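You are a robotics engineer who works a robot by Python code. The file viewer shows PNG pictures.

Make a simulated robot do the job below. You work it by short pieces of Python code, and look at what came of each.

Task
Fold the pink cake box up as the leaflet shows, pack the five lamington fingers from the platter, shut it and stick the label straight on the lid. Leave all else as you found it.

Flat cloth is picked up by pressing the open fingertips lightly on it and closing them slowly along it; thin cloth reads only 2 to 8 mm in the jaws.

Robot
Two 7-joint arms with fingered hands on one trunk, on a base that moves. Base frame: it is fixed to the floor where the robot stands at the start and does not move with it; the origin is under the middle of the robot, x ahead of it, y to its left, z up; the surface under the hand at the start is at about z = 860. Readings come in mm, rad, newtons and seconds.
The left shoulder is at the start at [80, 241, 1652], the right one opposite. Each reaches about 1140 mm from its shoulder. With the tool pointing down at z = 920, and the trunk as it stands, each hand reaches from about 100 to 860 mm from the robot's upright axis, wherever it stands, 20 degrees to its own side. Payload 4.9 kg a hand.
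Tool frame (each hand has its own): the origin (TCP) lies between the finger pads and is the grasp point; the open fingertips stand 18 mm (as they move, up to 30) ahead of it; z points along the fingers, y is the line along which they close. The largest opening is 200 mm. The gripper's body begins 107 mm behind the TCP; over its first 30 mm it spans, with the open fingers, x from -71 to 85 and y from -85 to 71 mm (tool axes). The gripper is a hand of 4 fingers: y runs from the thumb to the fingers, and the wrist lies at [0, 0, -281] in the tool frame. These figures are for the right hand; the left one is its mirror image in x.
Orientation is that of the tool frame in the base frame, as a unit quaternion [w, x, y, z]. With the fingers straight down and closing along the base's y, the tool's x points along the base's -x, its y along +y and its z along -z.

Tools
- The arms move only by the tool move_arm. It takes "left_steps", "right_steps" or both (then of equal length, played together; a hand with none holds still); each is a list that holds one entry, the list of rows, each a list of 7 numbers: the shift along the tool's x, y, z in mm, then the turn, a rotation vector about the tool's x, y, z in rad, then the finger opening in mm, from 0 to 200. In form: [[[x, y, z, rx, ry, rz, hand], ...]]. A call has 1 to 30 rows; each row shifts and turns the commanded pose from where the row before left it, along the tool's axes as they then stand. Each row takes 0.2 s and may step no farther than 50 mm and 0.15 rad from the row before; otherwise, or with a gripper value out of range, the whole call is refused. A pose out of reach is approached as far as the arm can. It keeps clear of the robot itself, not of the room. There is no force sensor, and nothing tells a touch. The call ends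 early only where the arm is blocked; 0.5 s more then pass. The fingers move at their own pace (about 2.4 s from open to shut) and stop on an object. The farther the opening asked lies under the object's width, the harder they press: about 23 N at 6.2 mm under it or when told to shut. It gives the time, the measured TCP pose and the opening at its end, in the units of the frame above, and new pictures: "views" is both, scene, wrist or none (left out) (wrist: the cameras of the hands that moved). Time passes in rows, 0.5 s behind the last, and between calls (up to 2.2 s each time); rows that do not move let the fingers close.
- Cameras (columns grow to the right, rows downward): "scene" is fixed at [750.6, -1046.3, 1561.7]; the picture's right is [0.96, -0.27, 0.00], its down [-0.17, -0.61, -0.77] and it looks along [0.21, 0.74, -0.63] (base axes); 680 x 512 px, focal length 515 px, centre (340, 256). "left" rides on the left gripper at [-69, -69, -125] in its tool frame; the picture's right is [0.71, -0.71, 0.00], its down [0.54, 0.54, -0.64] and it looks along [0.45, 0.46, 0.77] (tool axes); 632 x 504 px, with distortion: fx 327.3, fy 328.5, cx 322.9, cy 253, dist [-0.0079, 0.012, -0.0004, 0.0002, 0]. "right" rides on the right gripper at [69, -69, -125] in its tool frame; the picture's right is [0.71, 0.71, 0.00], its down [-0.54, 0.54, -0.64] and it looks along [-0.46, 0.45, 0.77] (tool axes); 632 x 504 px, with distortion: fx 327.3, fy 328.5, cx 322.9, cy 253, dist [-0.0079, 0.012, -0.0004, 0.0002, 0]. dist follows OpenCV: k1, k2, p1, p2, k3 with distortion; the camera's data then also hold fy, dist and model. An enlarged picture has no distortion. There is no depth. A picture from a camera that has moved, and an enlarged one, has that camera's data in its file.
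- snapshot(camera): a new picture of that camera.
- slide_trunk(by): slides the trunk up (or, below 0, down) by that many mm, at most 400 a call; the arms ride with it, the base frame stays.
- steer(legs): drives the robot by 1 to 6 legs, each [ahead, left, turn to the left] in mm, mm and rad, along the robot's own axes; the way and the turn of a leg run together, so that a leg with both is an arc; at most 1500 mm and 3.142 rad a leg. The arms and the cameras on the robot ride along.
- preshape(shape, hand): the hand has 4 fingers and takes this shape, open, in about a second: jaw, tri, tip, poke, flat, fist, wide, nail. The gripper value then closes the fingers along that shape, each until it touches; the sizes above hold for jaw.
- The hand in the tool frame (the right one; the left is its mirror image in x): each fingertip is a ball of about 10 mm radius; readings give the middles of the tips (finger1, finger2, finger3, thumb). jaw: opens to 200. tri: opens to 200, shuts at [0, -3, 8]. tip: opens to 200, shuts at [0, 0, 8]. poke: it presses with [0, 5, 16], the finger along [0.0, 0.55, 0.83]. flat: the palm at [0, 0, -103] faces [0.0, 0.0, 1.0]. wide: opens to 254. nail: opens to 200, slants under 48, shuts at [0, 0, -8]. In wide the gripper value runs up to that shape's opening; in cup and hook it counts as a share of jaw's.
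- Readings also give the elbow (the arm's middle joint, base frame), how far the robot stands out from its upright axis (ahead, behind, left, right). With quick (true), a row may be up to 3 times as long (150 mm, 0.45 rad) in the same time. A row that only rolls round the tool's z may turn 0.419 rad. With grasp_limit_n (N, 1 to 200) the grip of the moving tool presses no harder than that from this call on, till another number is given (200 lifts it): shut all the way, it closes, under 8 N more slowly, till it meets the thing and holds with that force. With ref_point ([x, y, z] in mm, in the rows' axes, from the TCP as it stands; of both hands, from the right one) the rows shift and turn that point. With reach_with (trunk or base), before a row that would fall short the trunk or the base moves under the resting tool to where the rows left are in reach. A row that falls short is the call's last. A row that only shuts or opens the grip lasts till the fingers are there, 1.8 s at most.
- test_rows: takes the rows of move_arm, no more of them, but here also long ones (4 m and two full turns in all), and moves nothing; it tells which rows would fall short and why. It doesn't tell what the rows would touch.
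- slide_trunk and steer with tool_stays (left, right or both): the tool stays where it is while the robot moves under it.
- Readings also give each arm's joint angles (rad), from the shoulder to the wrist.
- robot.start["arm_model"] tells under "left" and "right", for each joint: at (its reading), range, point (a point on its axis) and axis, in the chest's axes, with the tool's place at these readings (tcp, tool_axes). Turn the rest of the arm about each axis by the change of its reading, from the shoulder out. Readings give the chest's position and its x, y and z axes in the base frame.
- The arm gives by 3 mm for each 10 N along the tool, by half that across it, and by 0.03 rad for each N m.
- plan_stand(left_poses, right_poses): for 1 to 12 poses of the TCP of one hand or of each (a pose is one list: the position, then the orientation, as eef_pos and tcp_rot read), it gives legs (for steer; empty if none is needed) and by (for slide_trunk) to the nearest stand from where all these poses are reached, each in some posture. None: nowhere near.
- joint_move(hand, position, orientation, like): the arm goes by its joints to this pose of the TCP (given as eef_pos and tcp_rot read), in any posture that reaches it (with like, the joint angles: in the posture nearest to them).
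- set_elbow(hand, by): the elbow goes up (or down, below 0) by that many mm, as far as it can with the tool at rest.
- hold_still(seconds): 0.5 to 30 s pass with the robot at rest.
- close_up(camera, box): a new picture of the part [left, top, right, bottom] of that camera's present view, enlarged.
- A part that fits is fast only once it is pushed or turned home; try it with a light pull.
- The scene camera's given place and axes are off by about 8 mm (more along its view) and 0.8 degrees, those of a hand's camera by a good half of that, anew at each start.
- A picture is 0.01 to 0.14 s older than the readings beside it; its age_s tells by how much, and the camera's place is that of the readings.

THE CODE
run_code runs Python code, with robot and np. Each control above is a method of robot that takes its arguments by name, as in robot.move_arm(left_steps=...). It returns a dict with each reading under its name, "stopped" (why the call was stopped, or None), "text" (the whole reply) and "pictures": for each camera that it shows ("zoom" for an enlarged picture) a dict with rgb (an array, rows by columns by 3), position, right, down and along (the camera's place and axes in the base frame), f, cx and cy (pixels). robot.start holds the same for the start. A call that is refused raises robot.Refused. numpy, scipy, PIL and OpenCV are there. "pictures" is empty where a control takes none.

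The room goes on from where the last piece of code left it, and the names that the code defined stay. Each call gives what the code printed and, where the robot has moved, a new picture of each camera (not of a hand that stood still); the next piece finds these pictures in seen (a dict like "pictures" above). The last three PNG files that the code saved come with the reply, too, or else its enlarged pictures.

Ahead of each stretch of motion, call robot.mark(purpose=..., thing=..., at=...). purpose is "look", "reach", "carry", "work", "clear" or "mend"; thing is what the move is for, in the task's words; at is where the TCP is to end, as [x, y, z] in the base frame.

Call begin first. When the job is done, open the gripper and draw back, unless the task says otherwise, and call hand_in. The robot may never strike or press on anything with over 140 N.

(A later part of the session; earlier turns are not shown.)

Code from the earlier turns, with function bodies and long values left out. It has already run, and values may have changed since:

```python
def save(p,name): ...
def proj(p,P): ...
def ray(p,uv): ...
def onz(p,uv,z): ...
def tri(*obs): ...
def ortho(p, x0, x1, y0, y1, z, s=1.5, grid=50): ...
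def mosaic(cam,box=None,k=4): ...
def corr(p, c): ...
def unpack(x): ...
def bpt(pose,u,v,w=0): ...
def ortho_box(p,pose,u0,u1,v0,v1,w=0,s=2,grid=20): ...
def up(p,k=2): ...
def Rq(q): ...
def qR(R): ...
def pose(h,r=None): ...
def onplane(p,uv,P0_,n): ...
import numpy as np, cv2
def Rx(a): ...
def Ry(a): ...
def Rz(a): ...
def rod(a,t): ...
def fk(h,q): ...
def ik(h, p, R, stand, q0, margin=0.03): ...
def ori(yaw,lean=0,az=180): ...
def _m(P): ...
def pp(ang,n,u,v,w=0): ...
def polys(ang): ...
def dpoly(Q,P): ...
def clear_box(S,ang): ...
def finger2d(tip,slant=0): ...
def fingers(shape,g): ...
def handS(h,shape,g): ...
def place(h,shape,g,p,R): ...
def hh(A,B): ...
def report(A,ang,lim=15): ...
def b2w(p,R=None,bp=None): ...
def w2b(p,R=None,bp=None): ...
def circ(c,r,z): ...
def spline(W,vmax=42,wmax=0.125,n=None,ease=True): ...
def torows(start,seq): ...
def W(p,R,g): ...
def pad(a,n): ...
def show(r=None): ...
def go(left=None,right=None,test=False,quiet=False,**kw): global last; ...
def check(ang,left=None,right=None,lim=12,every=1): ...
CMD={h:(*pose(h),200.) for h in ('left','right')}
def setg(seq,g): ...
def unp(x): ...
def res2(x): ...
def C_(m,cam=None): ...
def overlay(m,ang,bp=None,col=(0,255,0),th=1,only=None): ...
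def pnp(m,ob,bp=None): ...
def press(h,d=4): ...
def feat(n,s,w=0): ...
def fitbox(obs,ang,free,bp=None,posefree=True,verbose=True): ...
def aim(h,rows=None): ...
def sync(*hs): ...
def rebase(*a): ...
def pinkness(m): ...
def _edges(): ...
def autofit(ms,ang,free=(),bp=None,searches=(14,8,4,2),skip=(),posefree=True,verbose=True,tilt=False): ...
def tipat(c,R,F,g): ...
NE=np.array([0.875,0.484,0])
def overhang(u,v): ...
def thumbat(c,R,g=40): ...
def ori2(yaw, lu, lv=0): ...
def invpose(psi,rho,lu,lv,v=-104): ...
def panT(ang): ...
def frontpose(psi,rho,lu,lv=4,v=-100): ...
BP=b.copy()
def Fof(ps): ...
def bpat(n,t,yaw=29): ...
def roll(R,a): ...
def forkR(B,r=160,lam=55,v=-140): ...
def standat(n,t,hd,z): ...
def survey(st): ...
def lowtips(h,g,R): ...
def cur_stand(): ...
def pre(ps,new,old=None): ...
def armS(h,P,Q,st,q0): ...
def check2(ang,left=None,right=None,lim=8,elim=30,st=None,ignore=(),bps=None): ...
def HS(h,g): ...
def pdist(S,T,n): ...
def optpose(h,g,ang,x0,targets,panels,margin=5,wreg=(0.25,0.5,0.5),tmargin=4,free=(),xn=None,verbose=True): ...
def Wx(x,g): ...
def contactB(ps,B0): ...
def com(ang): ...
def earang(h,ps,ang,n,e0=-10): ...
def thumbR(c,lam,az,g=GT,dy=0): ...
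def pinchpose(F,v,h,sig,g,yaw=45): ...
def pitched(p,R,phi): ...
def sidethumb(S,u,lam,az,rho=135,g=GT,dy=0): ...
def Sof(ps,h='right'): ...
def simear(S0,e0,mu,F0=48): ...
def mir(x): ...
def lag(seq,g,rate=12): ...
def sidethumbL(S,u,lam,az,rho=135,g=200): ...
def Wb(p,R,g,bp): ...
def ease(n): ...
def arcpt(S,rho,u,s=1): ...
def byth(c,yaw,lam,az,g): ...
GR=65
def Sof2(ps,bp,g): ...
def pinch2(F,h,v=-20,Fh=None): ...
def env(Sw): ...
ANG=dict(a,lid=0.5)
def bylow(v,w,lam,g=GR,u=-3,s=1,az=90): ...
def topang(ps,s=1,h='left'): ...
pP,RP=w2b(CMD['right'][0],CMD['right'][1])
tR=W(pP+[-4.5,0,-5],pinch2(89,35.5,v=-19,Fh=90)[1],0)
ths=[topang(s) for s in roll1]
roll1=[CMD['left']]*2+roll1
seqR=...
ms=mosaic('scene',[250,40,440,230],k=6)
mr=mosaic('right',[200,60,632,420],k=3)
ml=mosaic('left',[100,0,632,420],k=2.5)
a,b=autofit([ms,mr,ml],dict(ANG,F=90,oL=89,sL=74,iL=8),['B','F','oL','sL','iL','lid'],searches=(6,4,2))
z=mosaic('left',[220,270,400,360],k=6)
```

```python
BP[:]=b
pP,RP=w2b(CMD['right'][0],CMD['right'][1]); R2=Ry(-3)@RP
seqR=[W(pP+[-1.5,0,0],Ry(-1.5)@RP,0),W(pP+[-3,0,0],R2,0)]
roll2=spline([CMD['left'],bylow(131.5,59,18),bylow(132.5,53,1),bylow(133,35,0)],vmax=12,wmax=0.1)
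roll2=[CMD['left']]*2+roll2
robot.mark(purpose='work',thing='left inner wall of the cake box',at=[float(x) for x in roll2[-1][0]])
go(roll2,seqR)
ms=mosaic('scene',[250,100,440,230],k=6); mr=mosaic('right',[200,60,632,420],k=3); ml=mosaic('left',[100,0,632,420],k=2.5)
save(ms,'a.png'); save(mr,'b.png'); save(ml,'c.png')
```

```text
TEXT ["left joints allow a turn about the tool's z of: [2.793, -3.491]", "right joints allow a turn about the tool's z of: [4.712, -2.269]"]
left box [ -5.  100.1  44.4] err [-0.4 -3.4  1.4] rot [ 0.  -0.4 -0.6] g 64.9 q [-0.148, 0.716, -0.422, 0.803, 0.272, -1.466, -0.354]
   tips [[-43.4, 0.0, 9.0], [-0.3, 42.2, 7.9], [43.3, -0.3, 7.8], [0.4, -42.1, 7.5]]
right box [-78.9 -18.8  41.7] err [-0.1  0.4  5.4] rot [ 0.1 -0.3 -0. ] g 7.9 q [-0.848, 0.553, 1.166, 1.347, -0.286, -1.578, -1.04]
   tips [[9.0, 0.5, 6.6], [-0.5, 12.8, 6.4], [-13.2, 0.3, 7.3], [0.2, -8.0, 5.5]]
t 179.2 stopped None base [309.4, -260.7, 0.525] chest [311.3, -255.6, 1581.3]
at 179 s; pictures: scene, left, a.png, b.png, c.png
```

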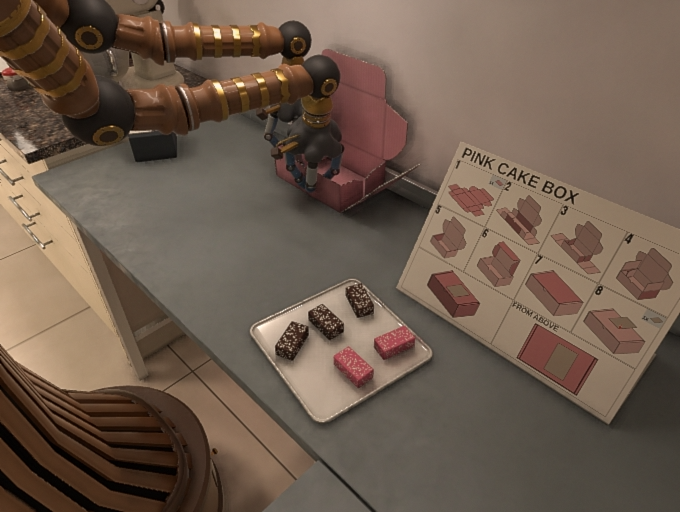

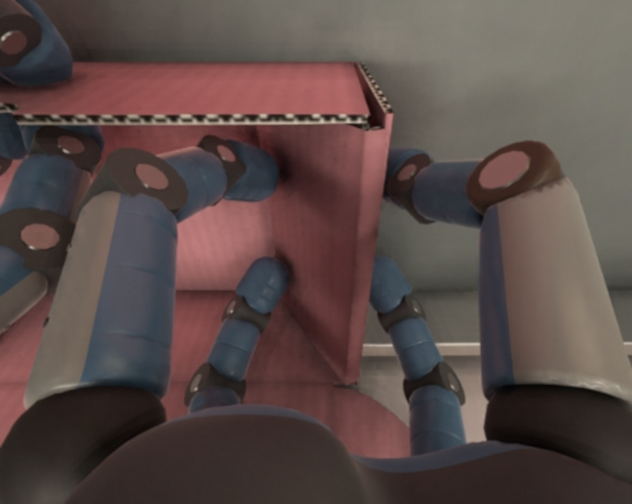

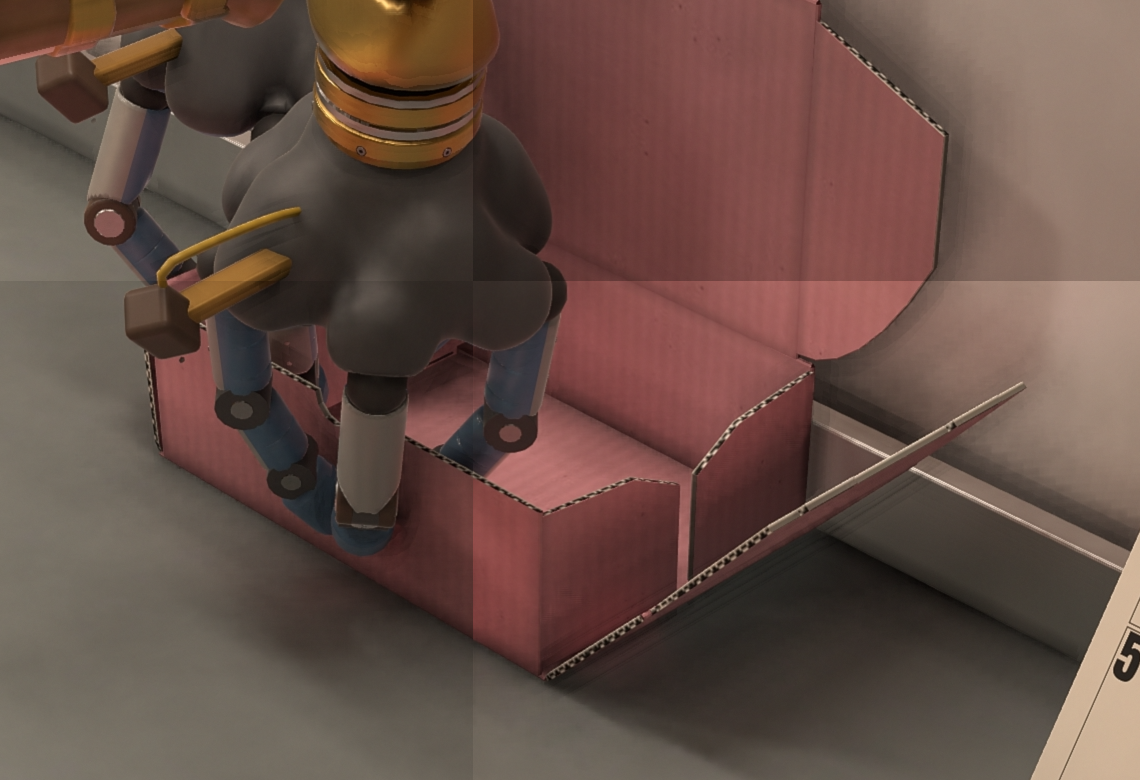

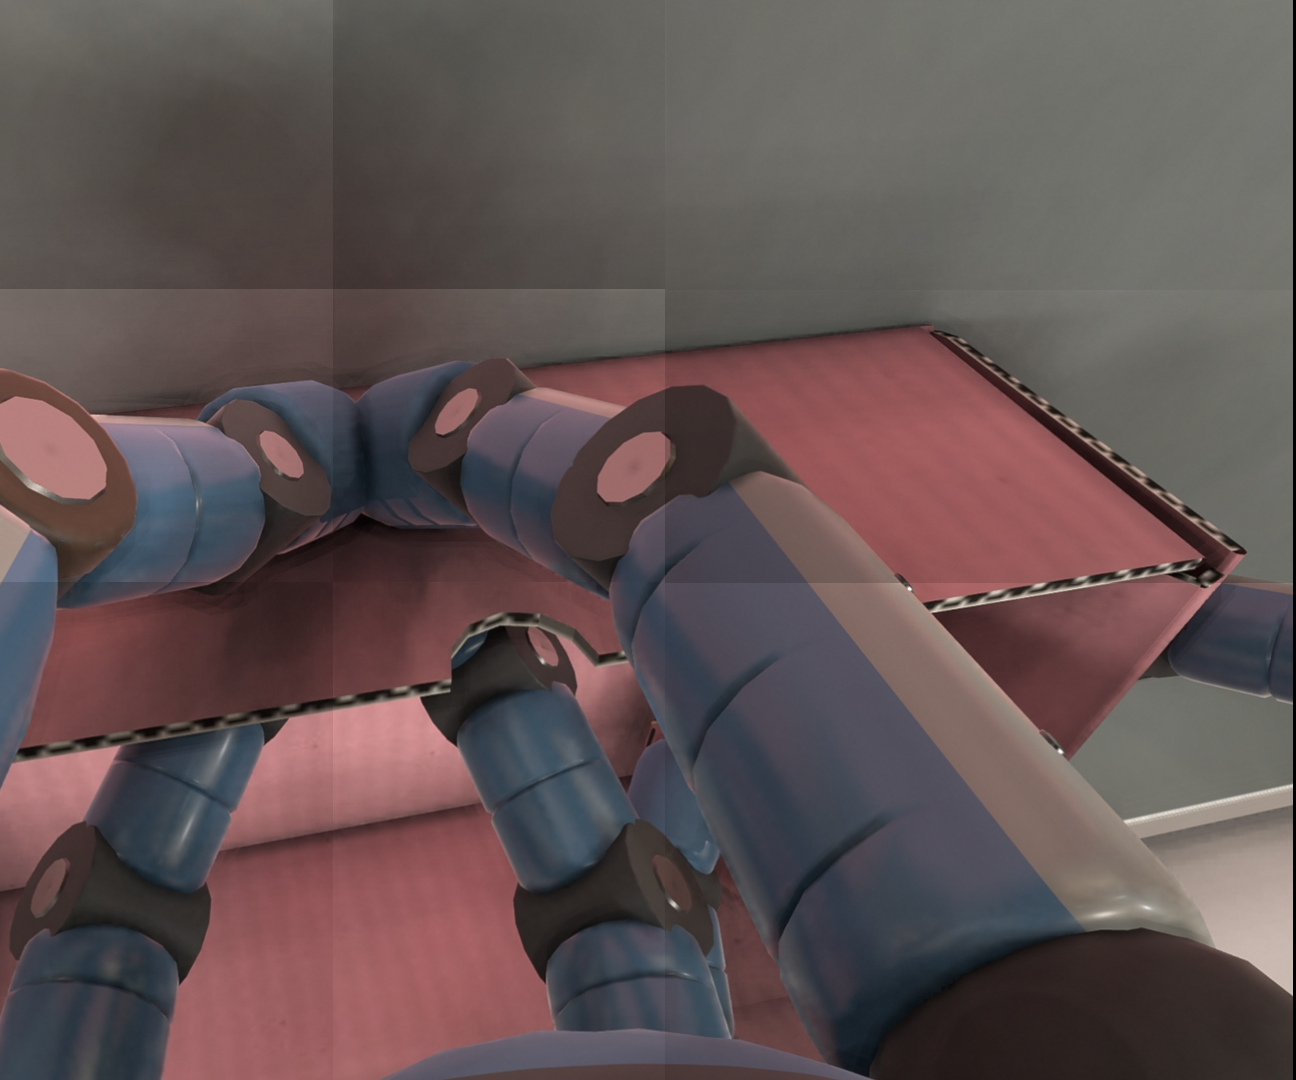

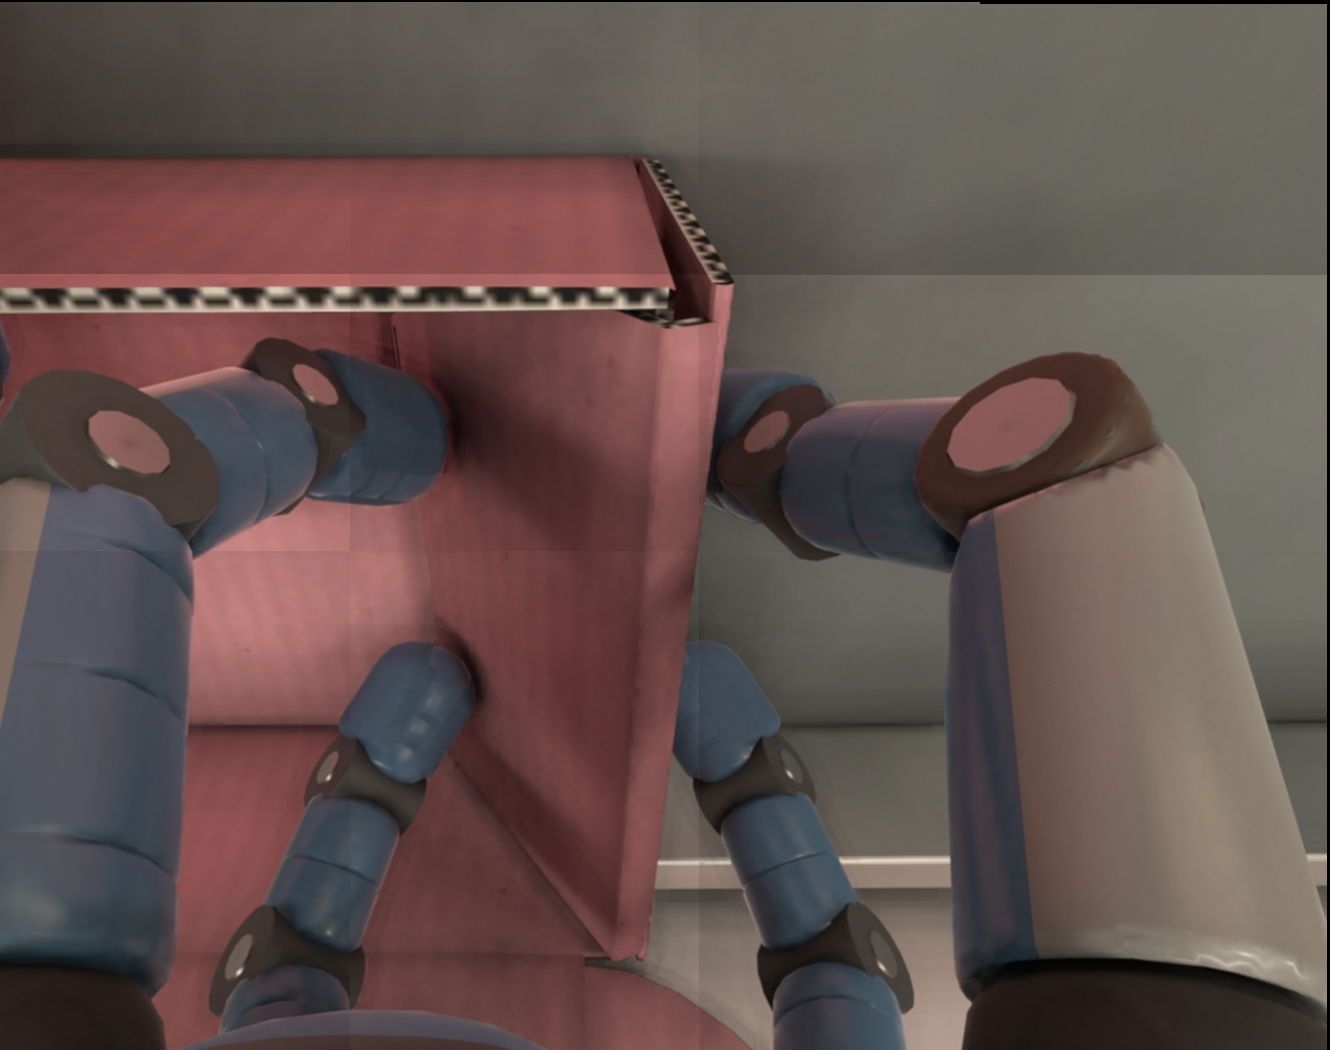

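```python
pL,RL=w2b(CMD['left'][0],CMD['left'][1]); print(pL)
sq=[W([pL[0],v,pL[2]-1],RL,0) for v in (105,108,111,114,116,117.5)]
robot.mark(purpose='work',thing='left inner wall of the cake box (tabs into slots)',at=[float(x) for x in sq[-1][0]])
go(left=pad(sq,10))
ms=mosaic('scene',[250,100,440,230],k=6); mr=mosaic('right',[200,60,632,420],k=3); ml=mosaic('left',[100,0,632,420],k=2.5)
save(ms,'a.png'); save(mr,'b.png'); save(ml,'c.png')
```

```text
[ -3.  102.9  43. ]
TEXT ["left joints allow a turn about the tool's z of: [2.793, -3.665]"]
left box [ -0.7 117.2  44. ] err [2.2 0.9 2. ] rot [ 0.3 -0.5 -0.4] g 44.3 q [-0.126, 0.707, -0.421, 0.813, 0.265, -1.466, -0.374]
   tips [[-21.5, 1.0, -0.2], [-2.3, 19.5, -1.0], [7.5, -3.9, 2.9], [0.7, -17.5, -1.0]]
right box [-80.1 -19.3  40.4] err [-0.9 -0.6  4.1] rot [ 0.1 -0.3  0.1] g 8.0 q [-0.852, 0.552, 1.168, 1.353, -0.286, -1.581, -1.042]
   tips [[9.0, 0.5, 6.6], [0.3, 11.5, 6.3], [-13.2, 0.3, 7.3], [0.2, -8.0, 5.5]]
t 181.7 stopped None base [309.4, -260.6, 0.525] chest [311.1, -255.1, 1581.3]
at 195 s; pictures: scene, left, a.png, b.png, c.png
```

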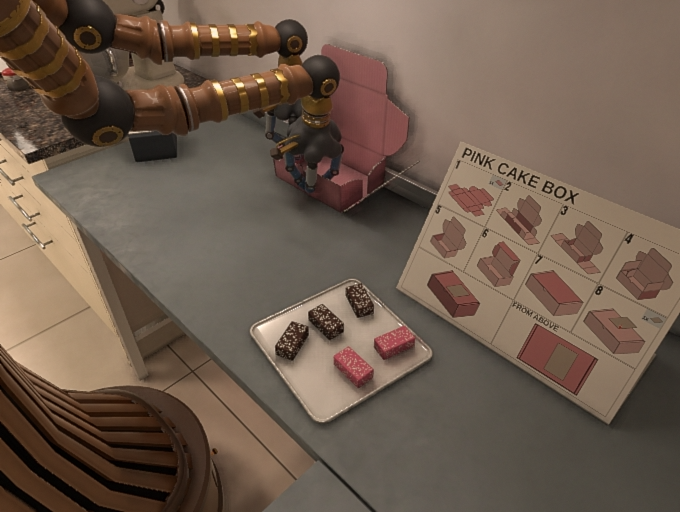

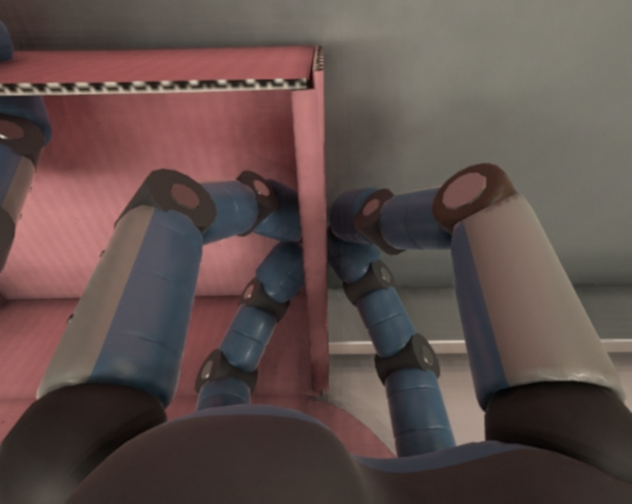

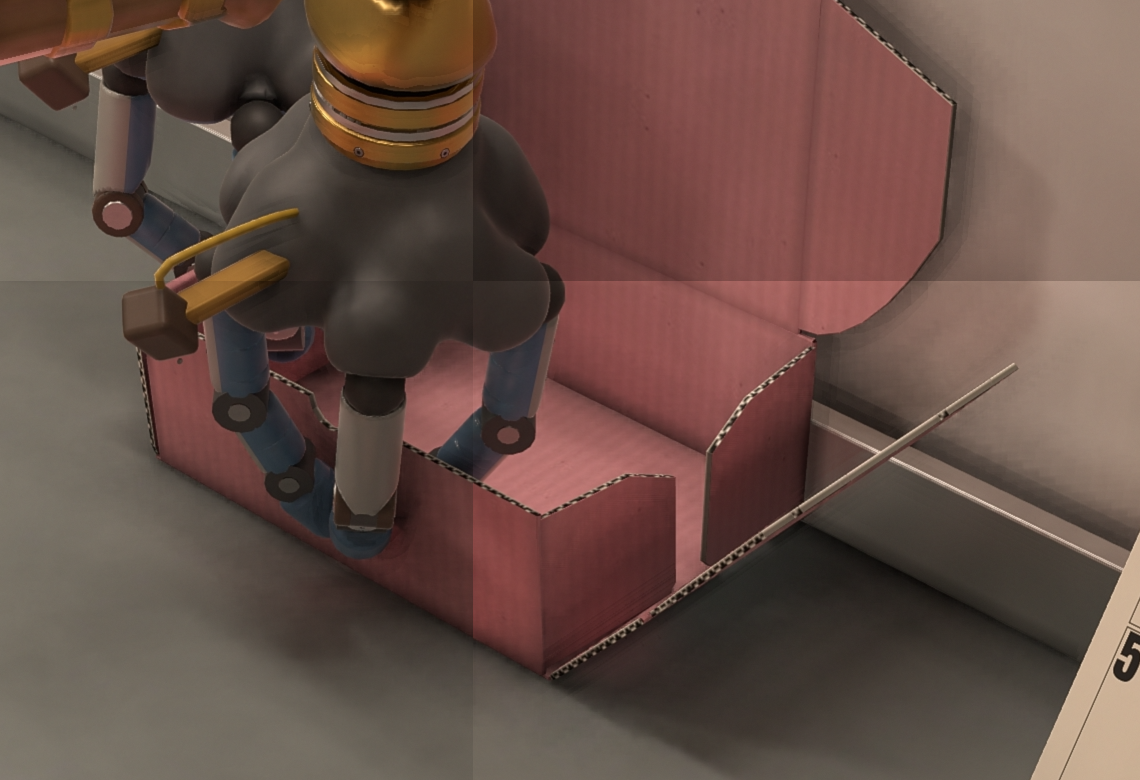

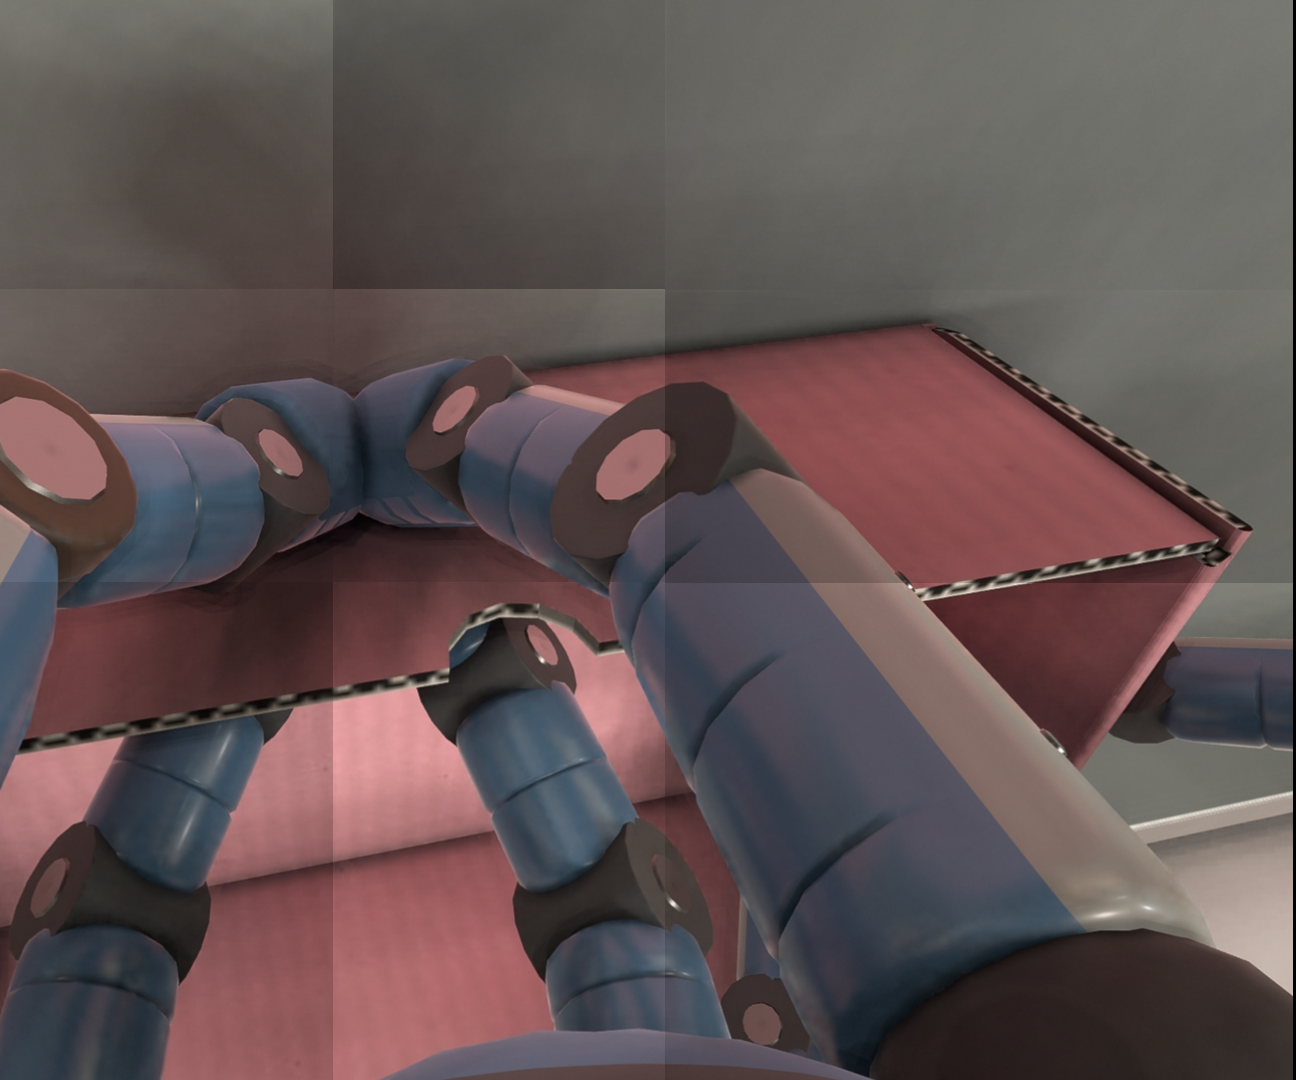

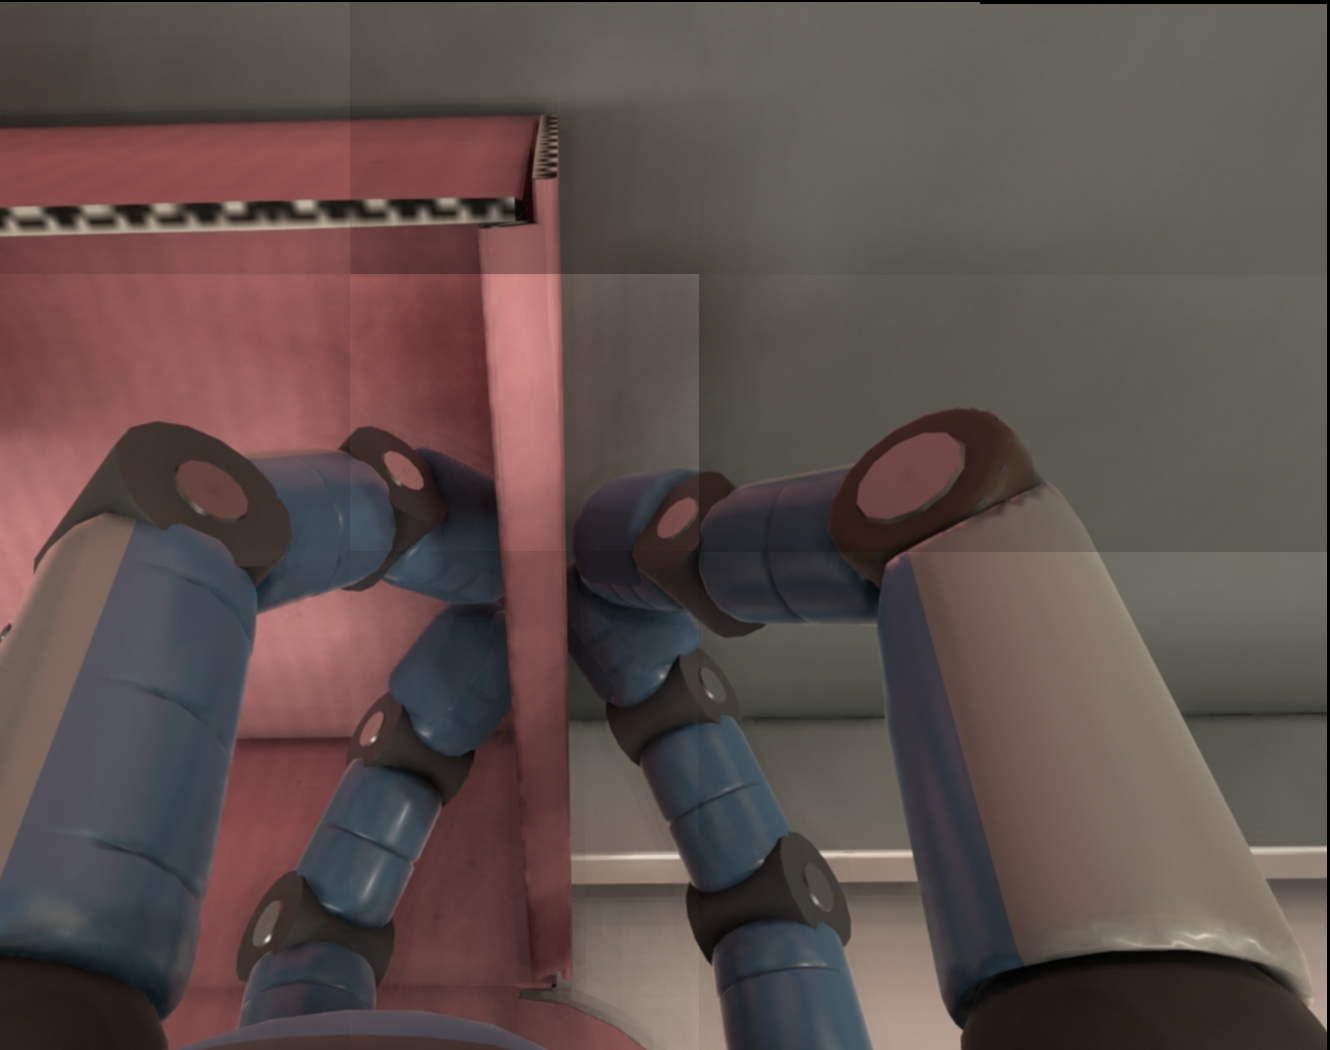

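```python
print(pp(dict(pitch=5),'base',76,0),pp(dict(pitch=5),'base',-76,0),pp(dict(roll=5),'base',0,118),pp(dict(lift=5),'base',0,0))
an=dict(ANG,F=89,B=88,lid=1,oL=90,sL=90,iL=90,eFL=90,eBL=90,eFR=87,eBR=84,oR=46)
for sg in (1,):
    a,b=autofit([ms,mr,ml],dict(an,pitch=2.5*np.sign(pp(dict(pitch=5),'base',76,0)[2]),lift=3),['pitch','lift','roll','B','F','oR','eBR'],searches=(8,6,4,2))
overlay(ms,a,b).save('a.png'); overlay(ml,a,b).save('b.png')
for u,v in ((76,118),(76,-118),(-76,118),(-76,-118)): print((u,v),pp(a,'base',u,v))
```

```text
[75.7  0.  -6.6] [-75.7   0.    6.6] [  0.  117.6  10.3] [0. 0. 5.]
shift [-1.6  0.   0.3] pose [1023.3   50.9] 29.73 {'pitch': (-3.6, 0.3), 'lift': (3.4, 1.6), 'roll': (-0.3, 0.2), 'B': (84.7, 0.3), 'F': (91.0, 0.4), 'oR': (46.0, 40.0), 'eBR': (81.5, 0.5)} n [99, 31, 10] rms 0.29 camerr [[ 0.  -0.  -0. ]
 [ 0.1 -0.8 -0.1]
 [ 0.   0.5  0.3]]
(76, 118) [ 75.9 118.    7.4]
(76, -118) [  75.9 -118.     8.8]
(-76, 118) [-75.9 118.   -2.1]
(-76, -118) [ -75.9 -118.    -0.6]
at 195 s; pictures: a.png, b.png
```

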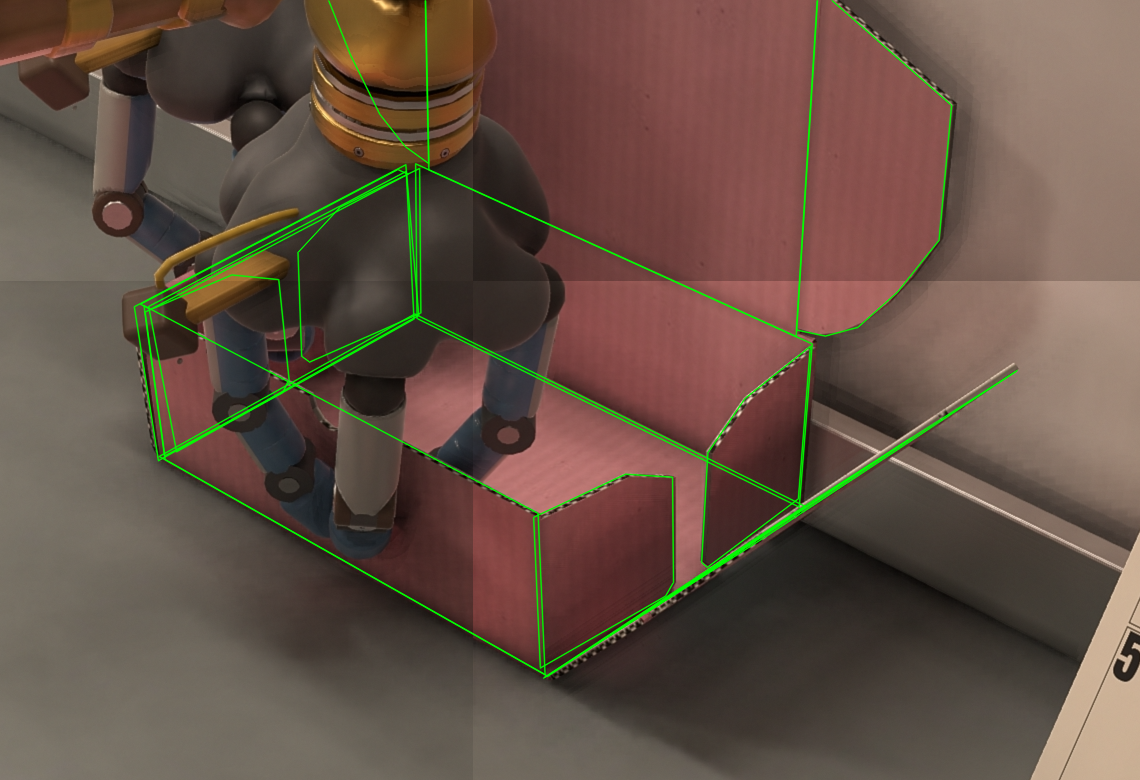

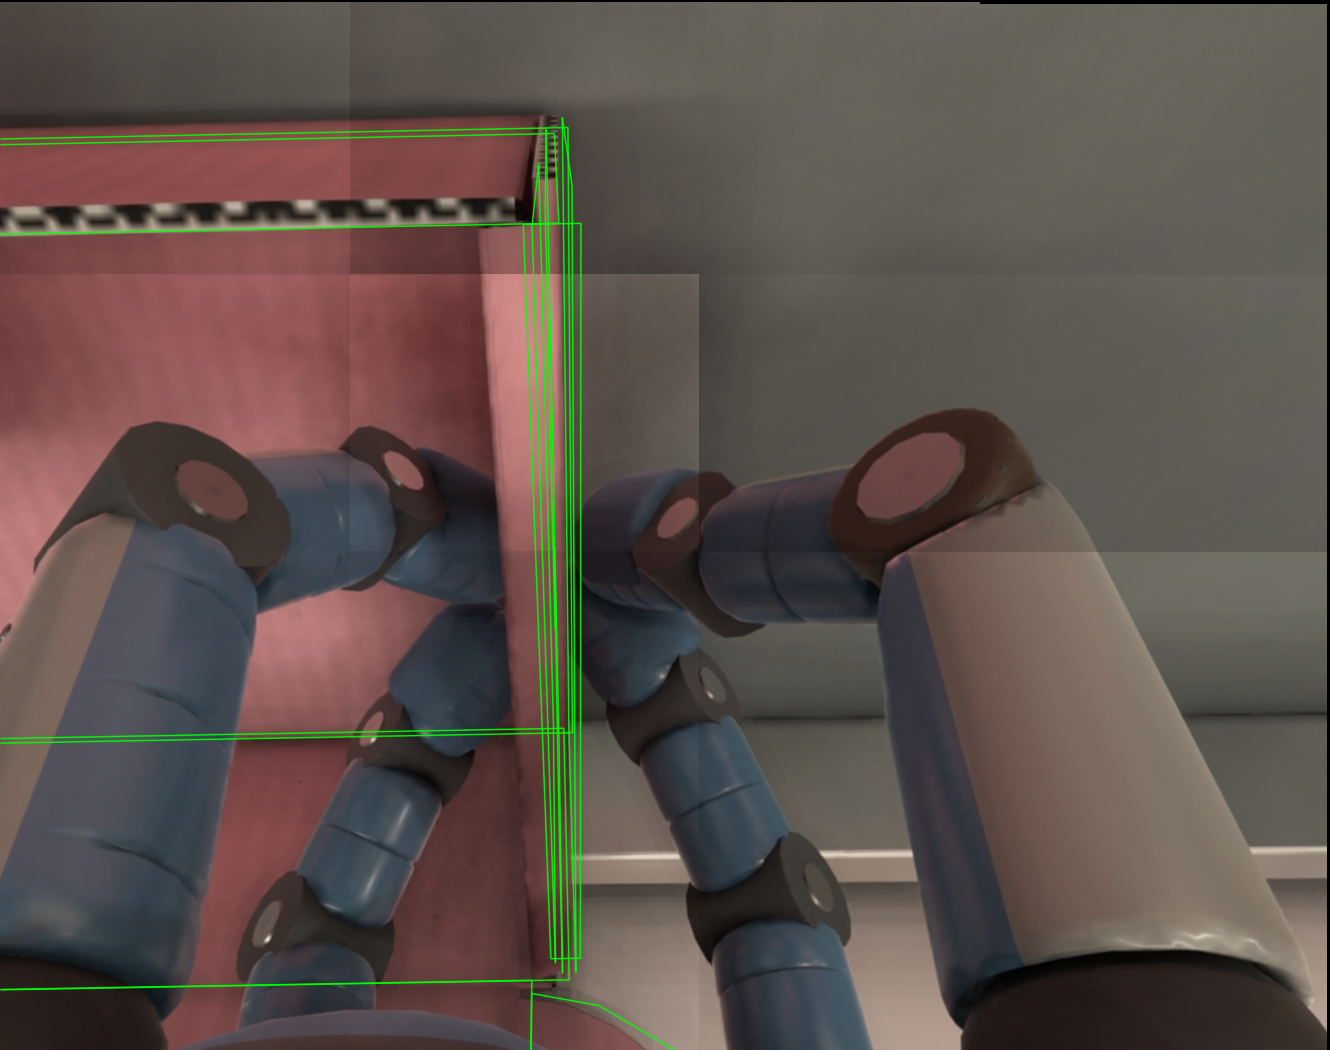

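```python
pL,RL=w2b(CMD['left'][0],CMD['left'][1]); pP,RP=w2b(CMD['right'][0],CMD['right'][1])
sq=[W(pL+[0,0,-3],RL,0),W(pL+[0,0,-6],Rx(1.5)@RL,0),W(pL+[0,0,-9],Rx(3)@RL,0),W(pL+[0,0,-11],Rx(4)@RL,0)]
sr=[W(pP+[1,0,1],RP,0),W(pP+[2.5,0,1],Ry(2)@RP,0)]
robot.mark(purpose='work',thing='left inner wall of the cake box (tabs into slots)',at=[float(x) for x in sq[-1][0]])
go(pad(sq,5),sr)
z=robot.close_up(camera='scene',box=[255,120,395,225])['pictures']['zoom']; save(z,'a.png')
z=robot.close_up(camera='left',box=[220,20,420,180])['pictures']['zoom']; save(z,'b.png')
z=robot.close_up(camera='right',box=[440,170,632,323])['pictures']['zoom']; save(z,'c.png')
```

```text
TEXT ["left joints allow a turn about the tool's z of: [2.793, -3.491]", "right joints allow a turn about the tool's z of: [4.538, -2.269]"]
left box [  1.  114.9  38.1] err [ 4.8 -0.3  7.1] rot [ 0.2 -0.6 -0.3] g 41.1 q [-0.161, 0.745, -0.442, 0.731, 0.229, -1.449, -0.34]
   tips [[-18.5, 2.7, -0.1], [-2.4, 18.5, 0.2], [6.4, -4.9, 3.6], [-0.2, -18.3, 0.2]]
right box [-77.5 -20.5  40.9] err [-0.3 -1.7  3.6] rot [ 0.1  0.1 -0. ] g 8.0 q [-0.805, 0.581, 1.148, 1.3, -0.318, -1.6, -1.042]
   tips [[9.0, 0.5, 6.6], [0.3, 11.5, 6.3], [-13.2, 0.3, 7.3], [0.2, -8.0, 5.5]]
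t 197.3 stopped None base [309.4, -260.6, 0.525] chest [309.5, -255.3, 1582.1]
at 200 s; pictures: scene, left, a.png, b.png, c.png
```

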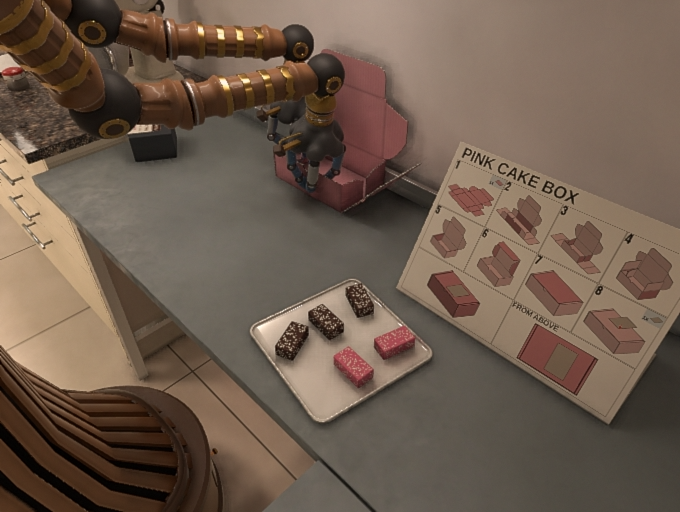

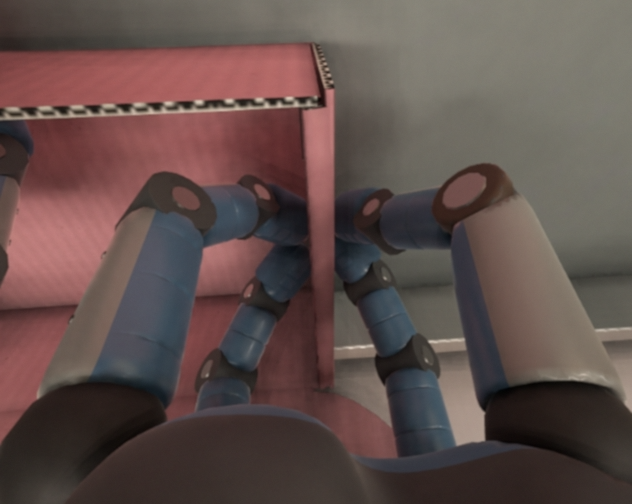

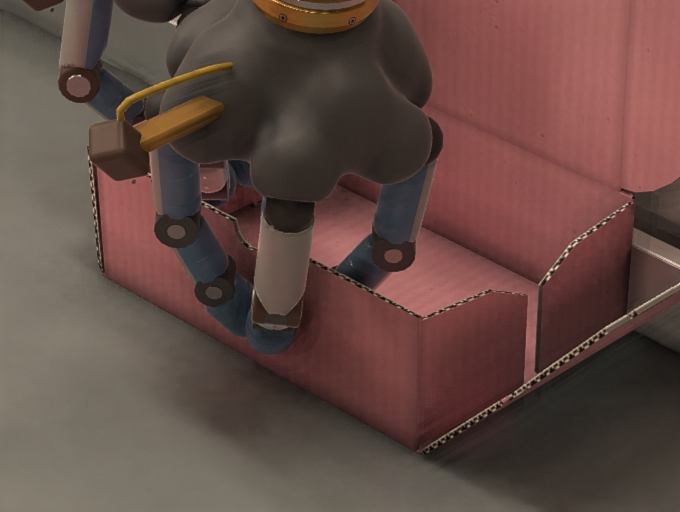

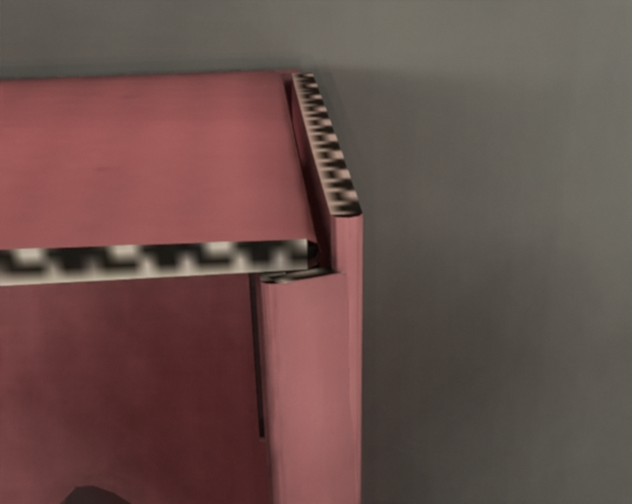

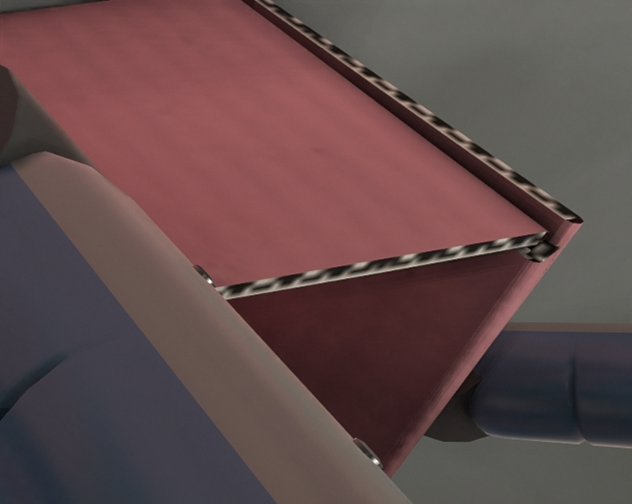

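```python
pL,RL=w2b(CMD['left'][0],CMD['left'][1]); print(pL)
R0_=ori(-45,0,90)
sq=[W(pL+[0,0,5],RL,0),W(pL+[0,-1,8],RL,50),W(pL+[0,-2,10],RL,50),W(pL+[0,-4,14],RL,50),W(pL+[0,-5,20],RL,50),W(pL+[0,-6,26],RL,50)]
robot.mark(purpose='clear',thing='left wall of the cake box',at=[float(x) for x in sq[-1][0]])
go(sq)
z1=robot.close_up(camera='scene',box=[262,130,375,215])['pictures']['zoom']; save(z1,'a.png')
ml=mosaic('left',[220,0,420,200],k=6); save(ml,'b.png')
mr=mosaic('right',[480,170,632,320],k=6); save(mr,'c.png')
```

```text
[ -3.  117.5  31. ]
TEXT ["left joints allow a turn about the tool's z of: [2.793, -3.491]"]
left box [ -3.2 109.8  58.2] err [ 0.6 -1.6  1.2] rot [ 0.1 -0.5 -0.5] g 49.4 q [-0.152, 0.728, -0.443, 0.819, 0.225, -1.52, -0.328]
   tips [[-39.1, 0.6, 9.0], [-0.8, 34.8, 9.3], [35.2, -0.2, 7.5], [-0.5, -34.7, 8.7]]
right box [-76.1 -19.6  41.1] err [ 0.5 -0.2  3.8] rot [-0.1 -0.  -0.1] g 8.2 q [-0.806, 0.581, 1.148, 1.302, -0.316, -1.6, -1.042]
   tips [[9.0, 0.5, 6.6], [0.3, 11.5, 6.3], [-12.6, 1.1, 6.3], [0.2, -8.0, 5.5]]
t 202.0 stopped None base [309.4, -260.7, 0.525] chest [311.1, -255.8, 1582.5]
at 202 s; pictures: scene, left, a.png, b.png, c.png
```

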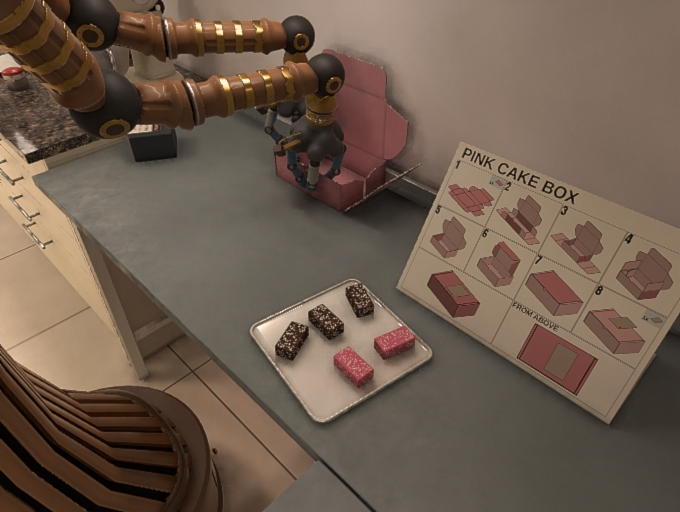

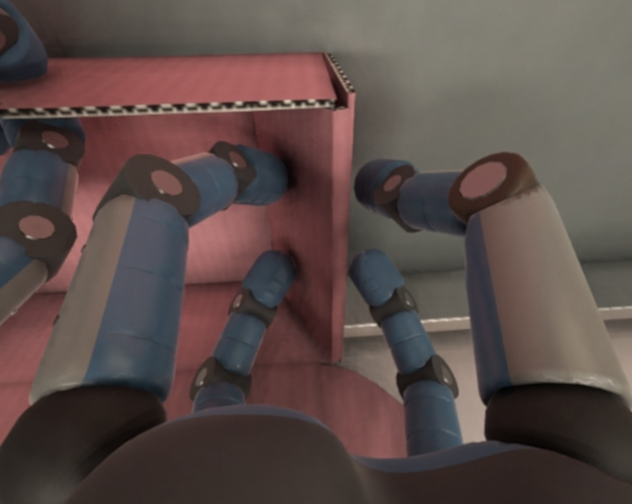

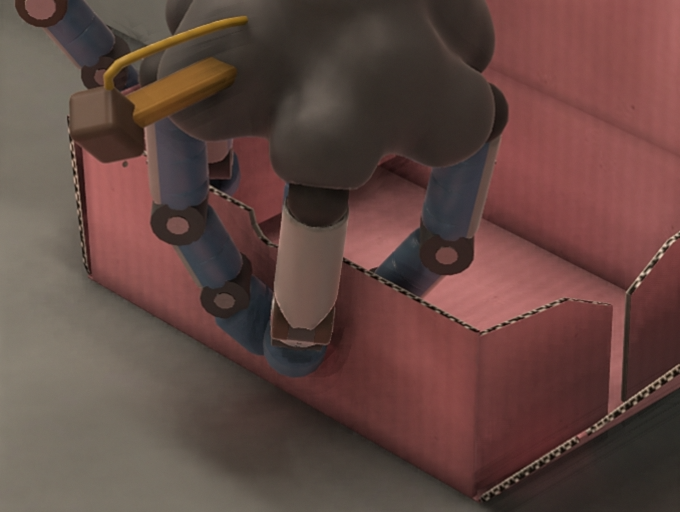

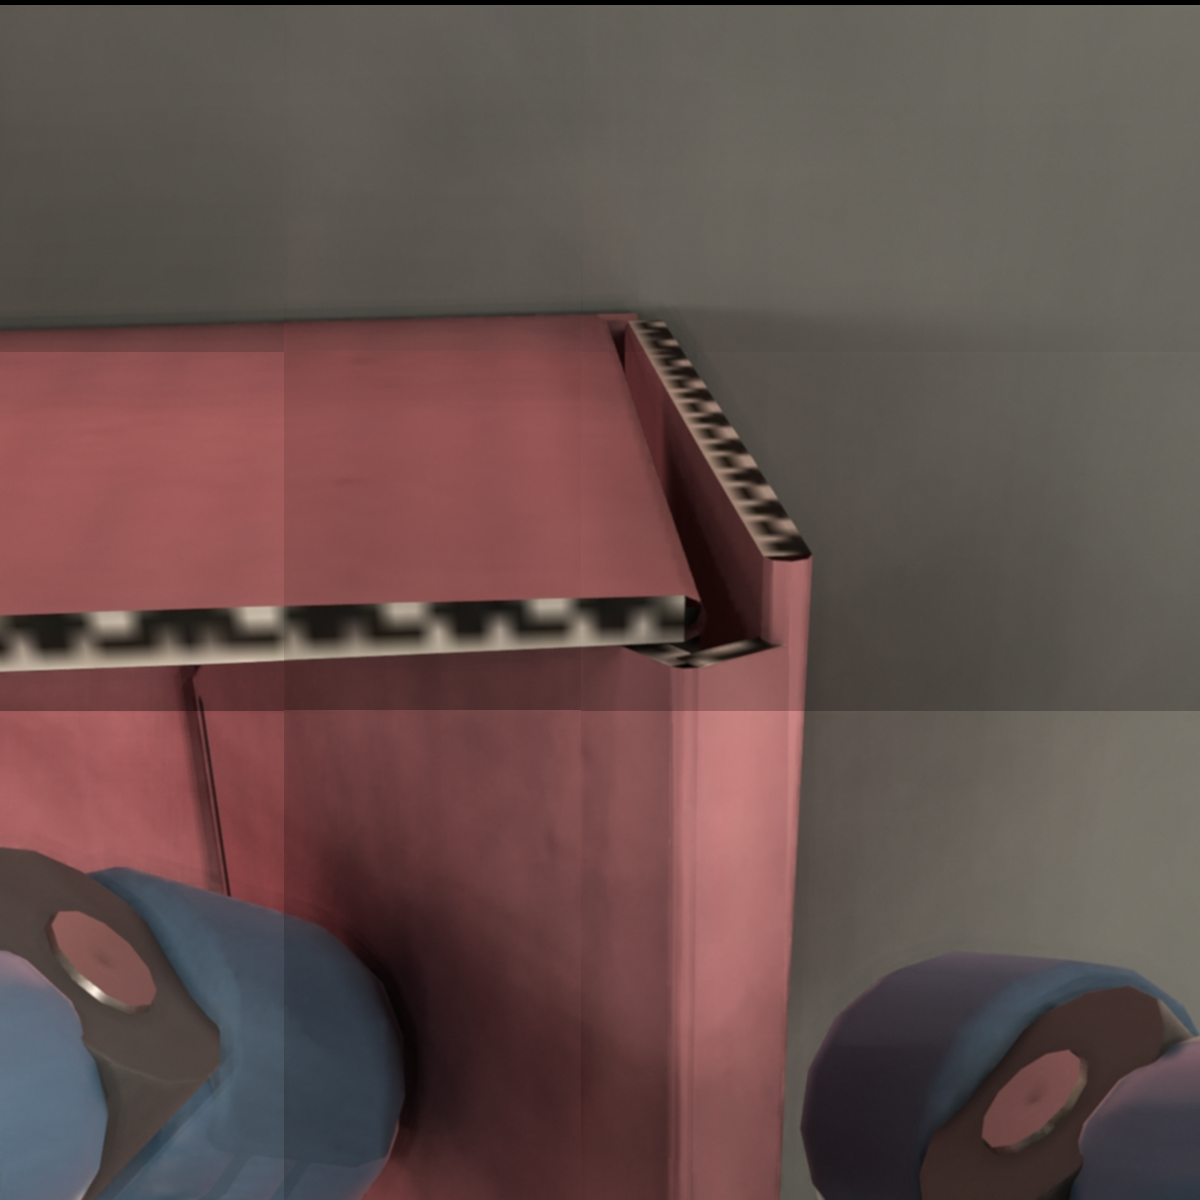

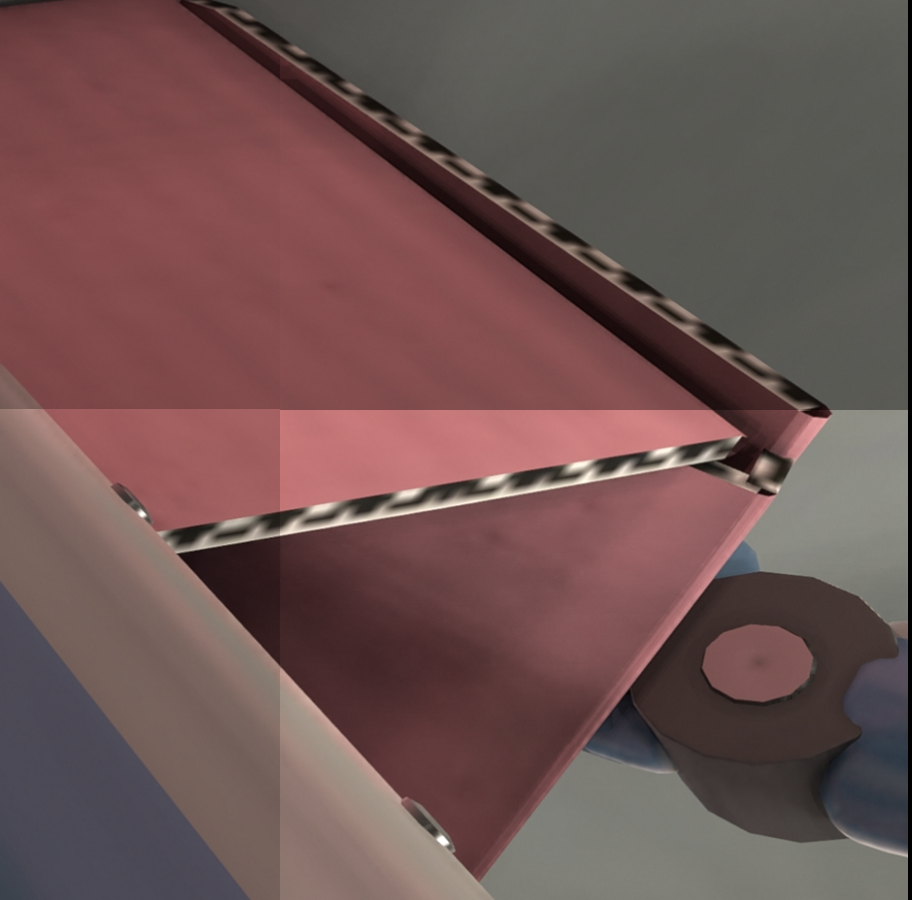

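```python
pL,RL=w2b(CMD['left'][0],CMD['left'][1]); print(pL)
def up(v,w,lean,g): return W([-4,v,w],Rx(lean)@ori(-45,0,90),g)
sq=[up(111.5,53,3,50),up(112,49,3,0),up(113,45,3,0),up(114.5,40,4,0),up(115.5,35,5,0),up(116,30,7,0),up(116,26,9,0),up(116,22,11,0),up(116,19,12,0)]
check2(dict(ANG,F=90,oL=90,sL=90,iL=90),[(p,R,20) for p,R,g in sq[-2:]],None,lim=3,elim=15,ignore=('l:oL','l:sL','l:iL','l:eFL','l:eBL'))
print(hh(place('left','jaw',20,sq[-1][0],sq[-1][1]),place('right','jaw',10,CMD['right'][0],CMD['right'][1])))
robot.mark(purpose='mend',thing='left inner wall of the cake box (tabs into slots)',at=[float(x) for x in sq[-1][0]])
go(pad(sq,11))
z=robot.close_up(camera='left',box=[230,20,430,180])['pictures']['zoom']; save(z,'b.png')
z=robot.close_up(camera='right',box=[520,200,632,290])['pictures']['zoom']; save(z,'c.png')
```

```text
[ -3.  111.5  57. ]
0 L base:0.9/tip1 table:2.9/tip1 | hh (24.0, 'palm', 'f2_0')
1 L base:-2.3/tip1 table:-0.3/tip1 | hh (21.9, 'palm', 'f2_0')
rows 2
(20.8, 'palm', 'f2_0')
TEXT ["left joints allow a turn about the tool's z of: [2.793, -3.316]"]
left box [ -4.1 115.6  20.2] err [ 0.1 -0.4  1.2] rot [-0.1 -0.6 -0.2] g 26.5 q [-0.246, 0.822, -0.478, 0.531, 0.168, -1.398, -0.269]
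   tips [[-19.2, 3.4, 1.0], [-4.6, 18.4, 2.2], [9.7, -1.3, 4.6], [0.0, -12.3, 4.6]]
right box [-75.7 -19.6  41.2] err [0.9 0.  3.9] rot [-0.1 -0.  -0.1] g 7.3 q [-0.806, 0.581, 1.148, 1.302, -0.316, -1.599, -1.04]
   tips [[9.0, 0.5, 6.6], [0.3, 11.5, 6.3], [-12.6, 0.1, 6.6], [-0.1, -9.5, 6.6]]
t 204.7 stopped None base [309.4, -260.6, 0.525] chest [311.1, -255.3, 1582.5]
at 205 s; pictures: scene, left, b.png, c.png
```

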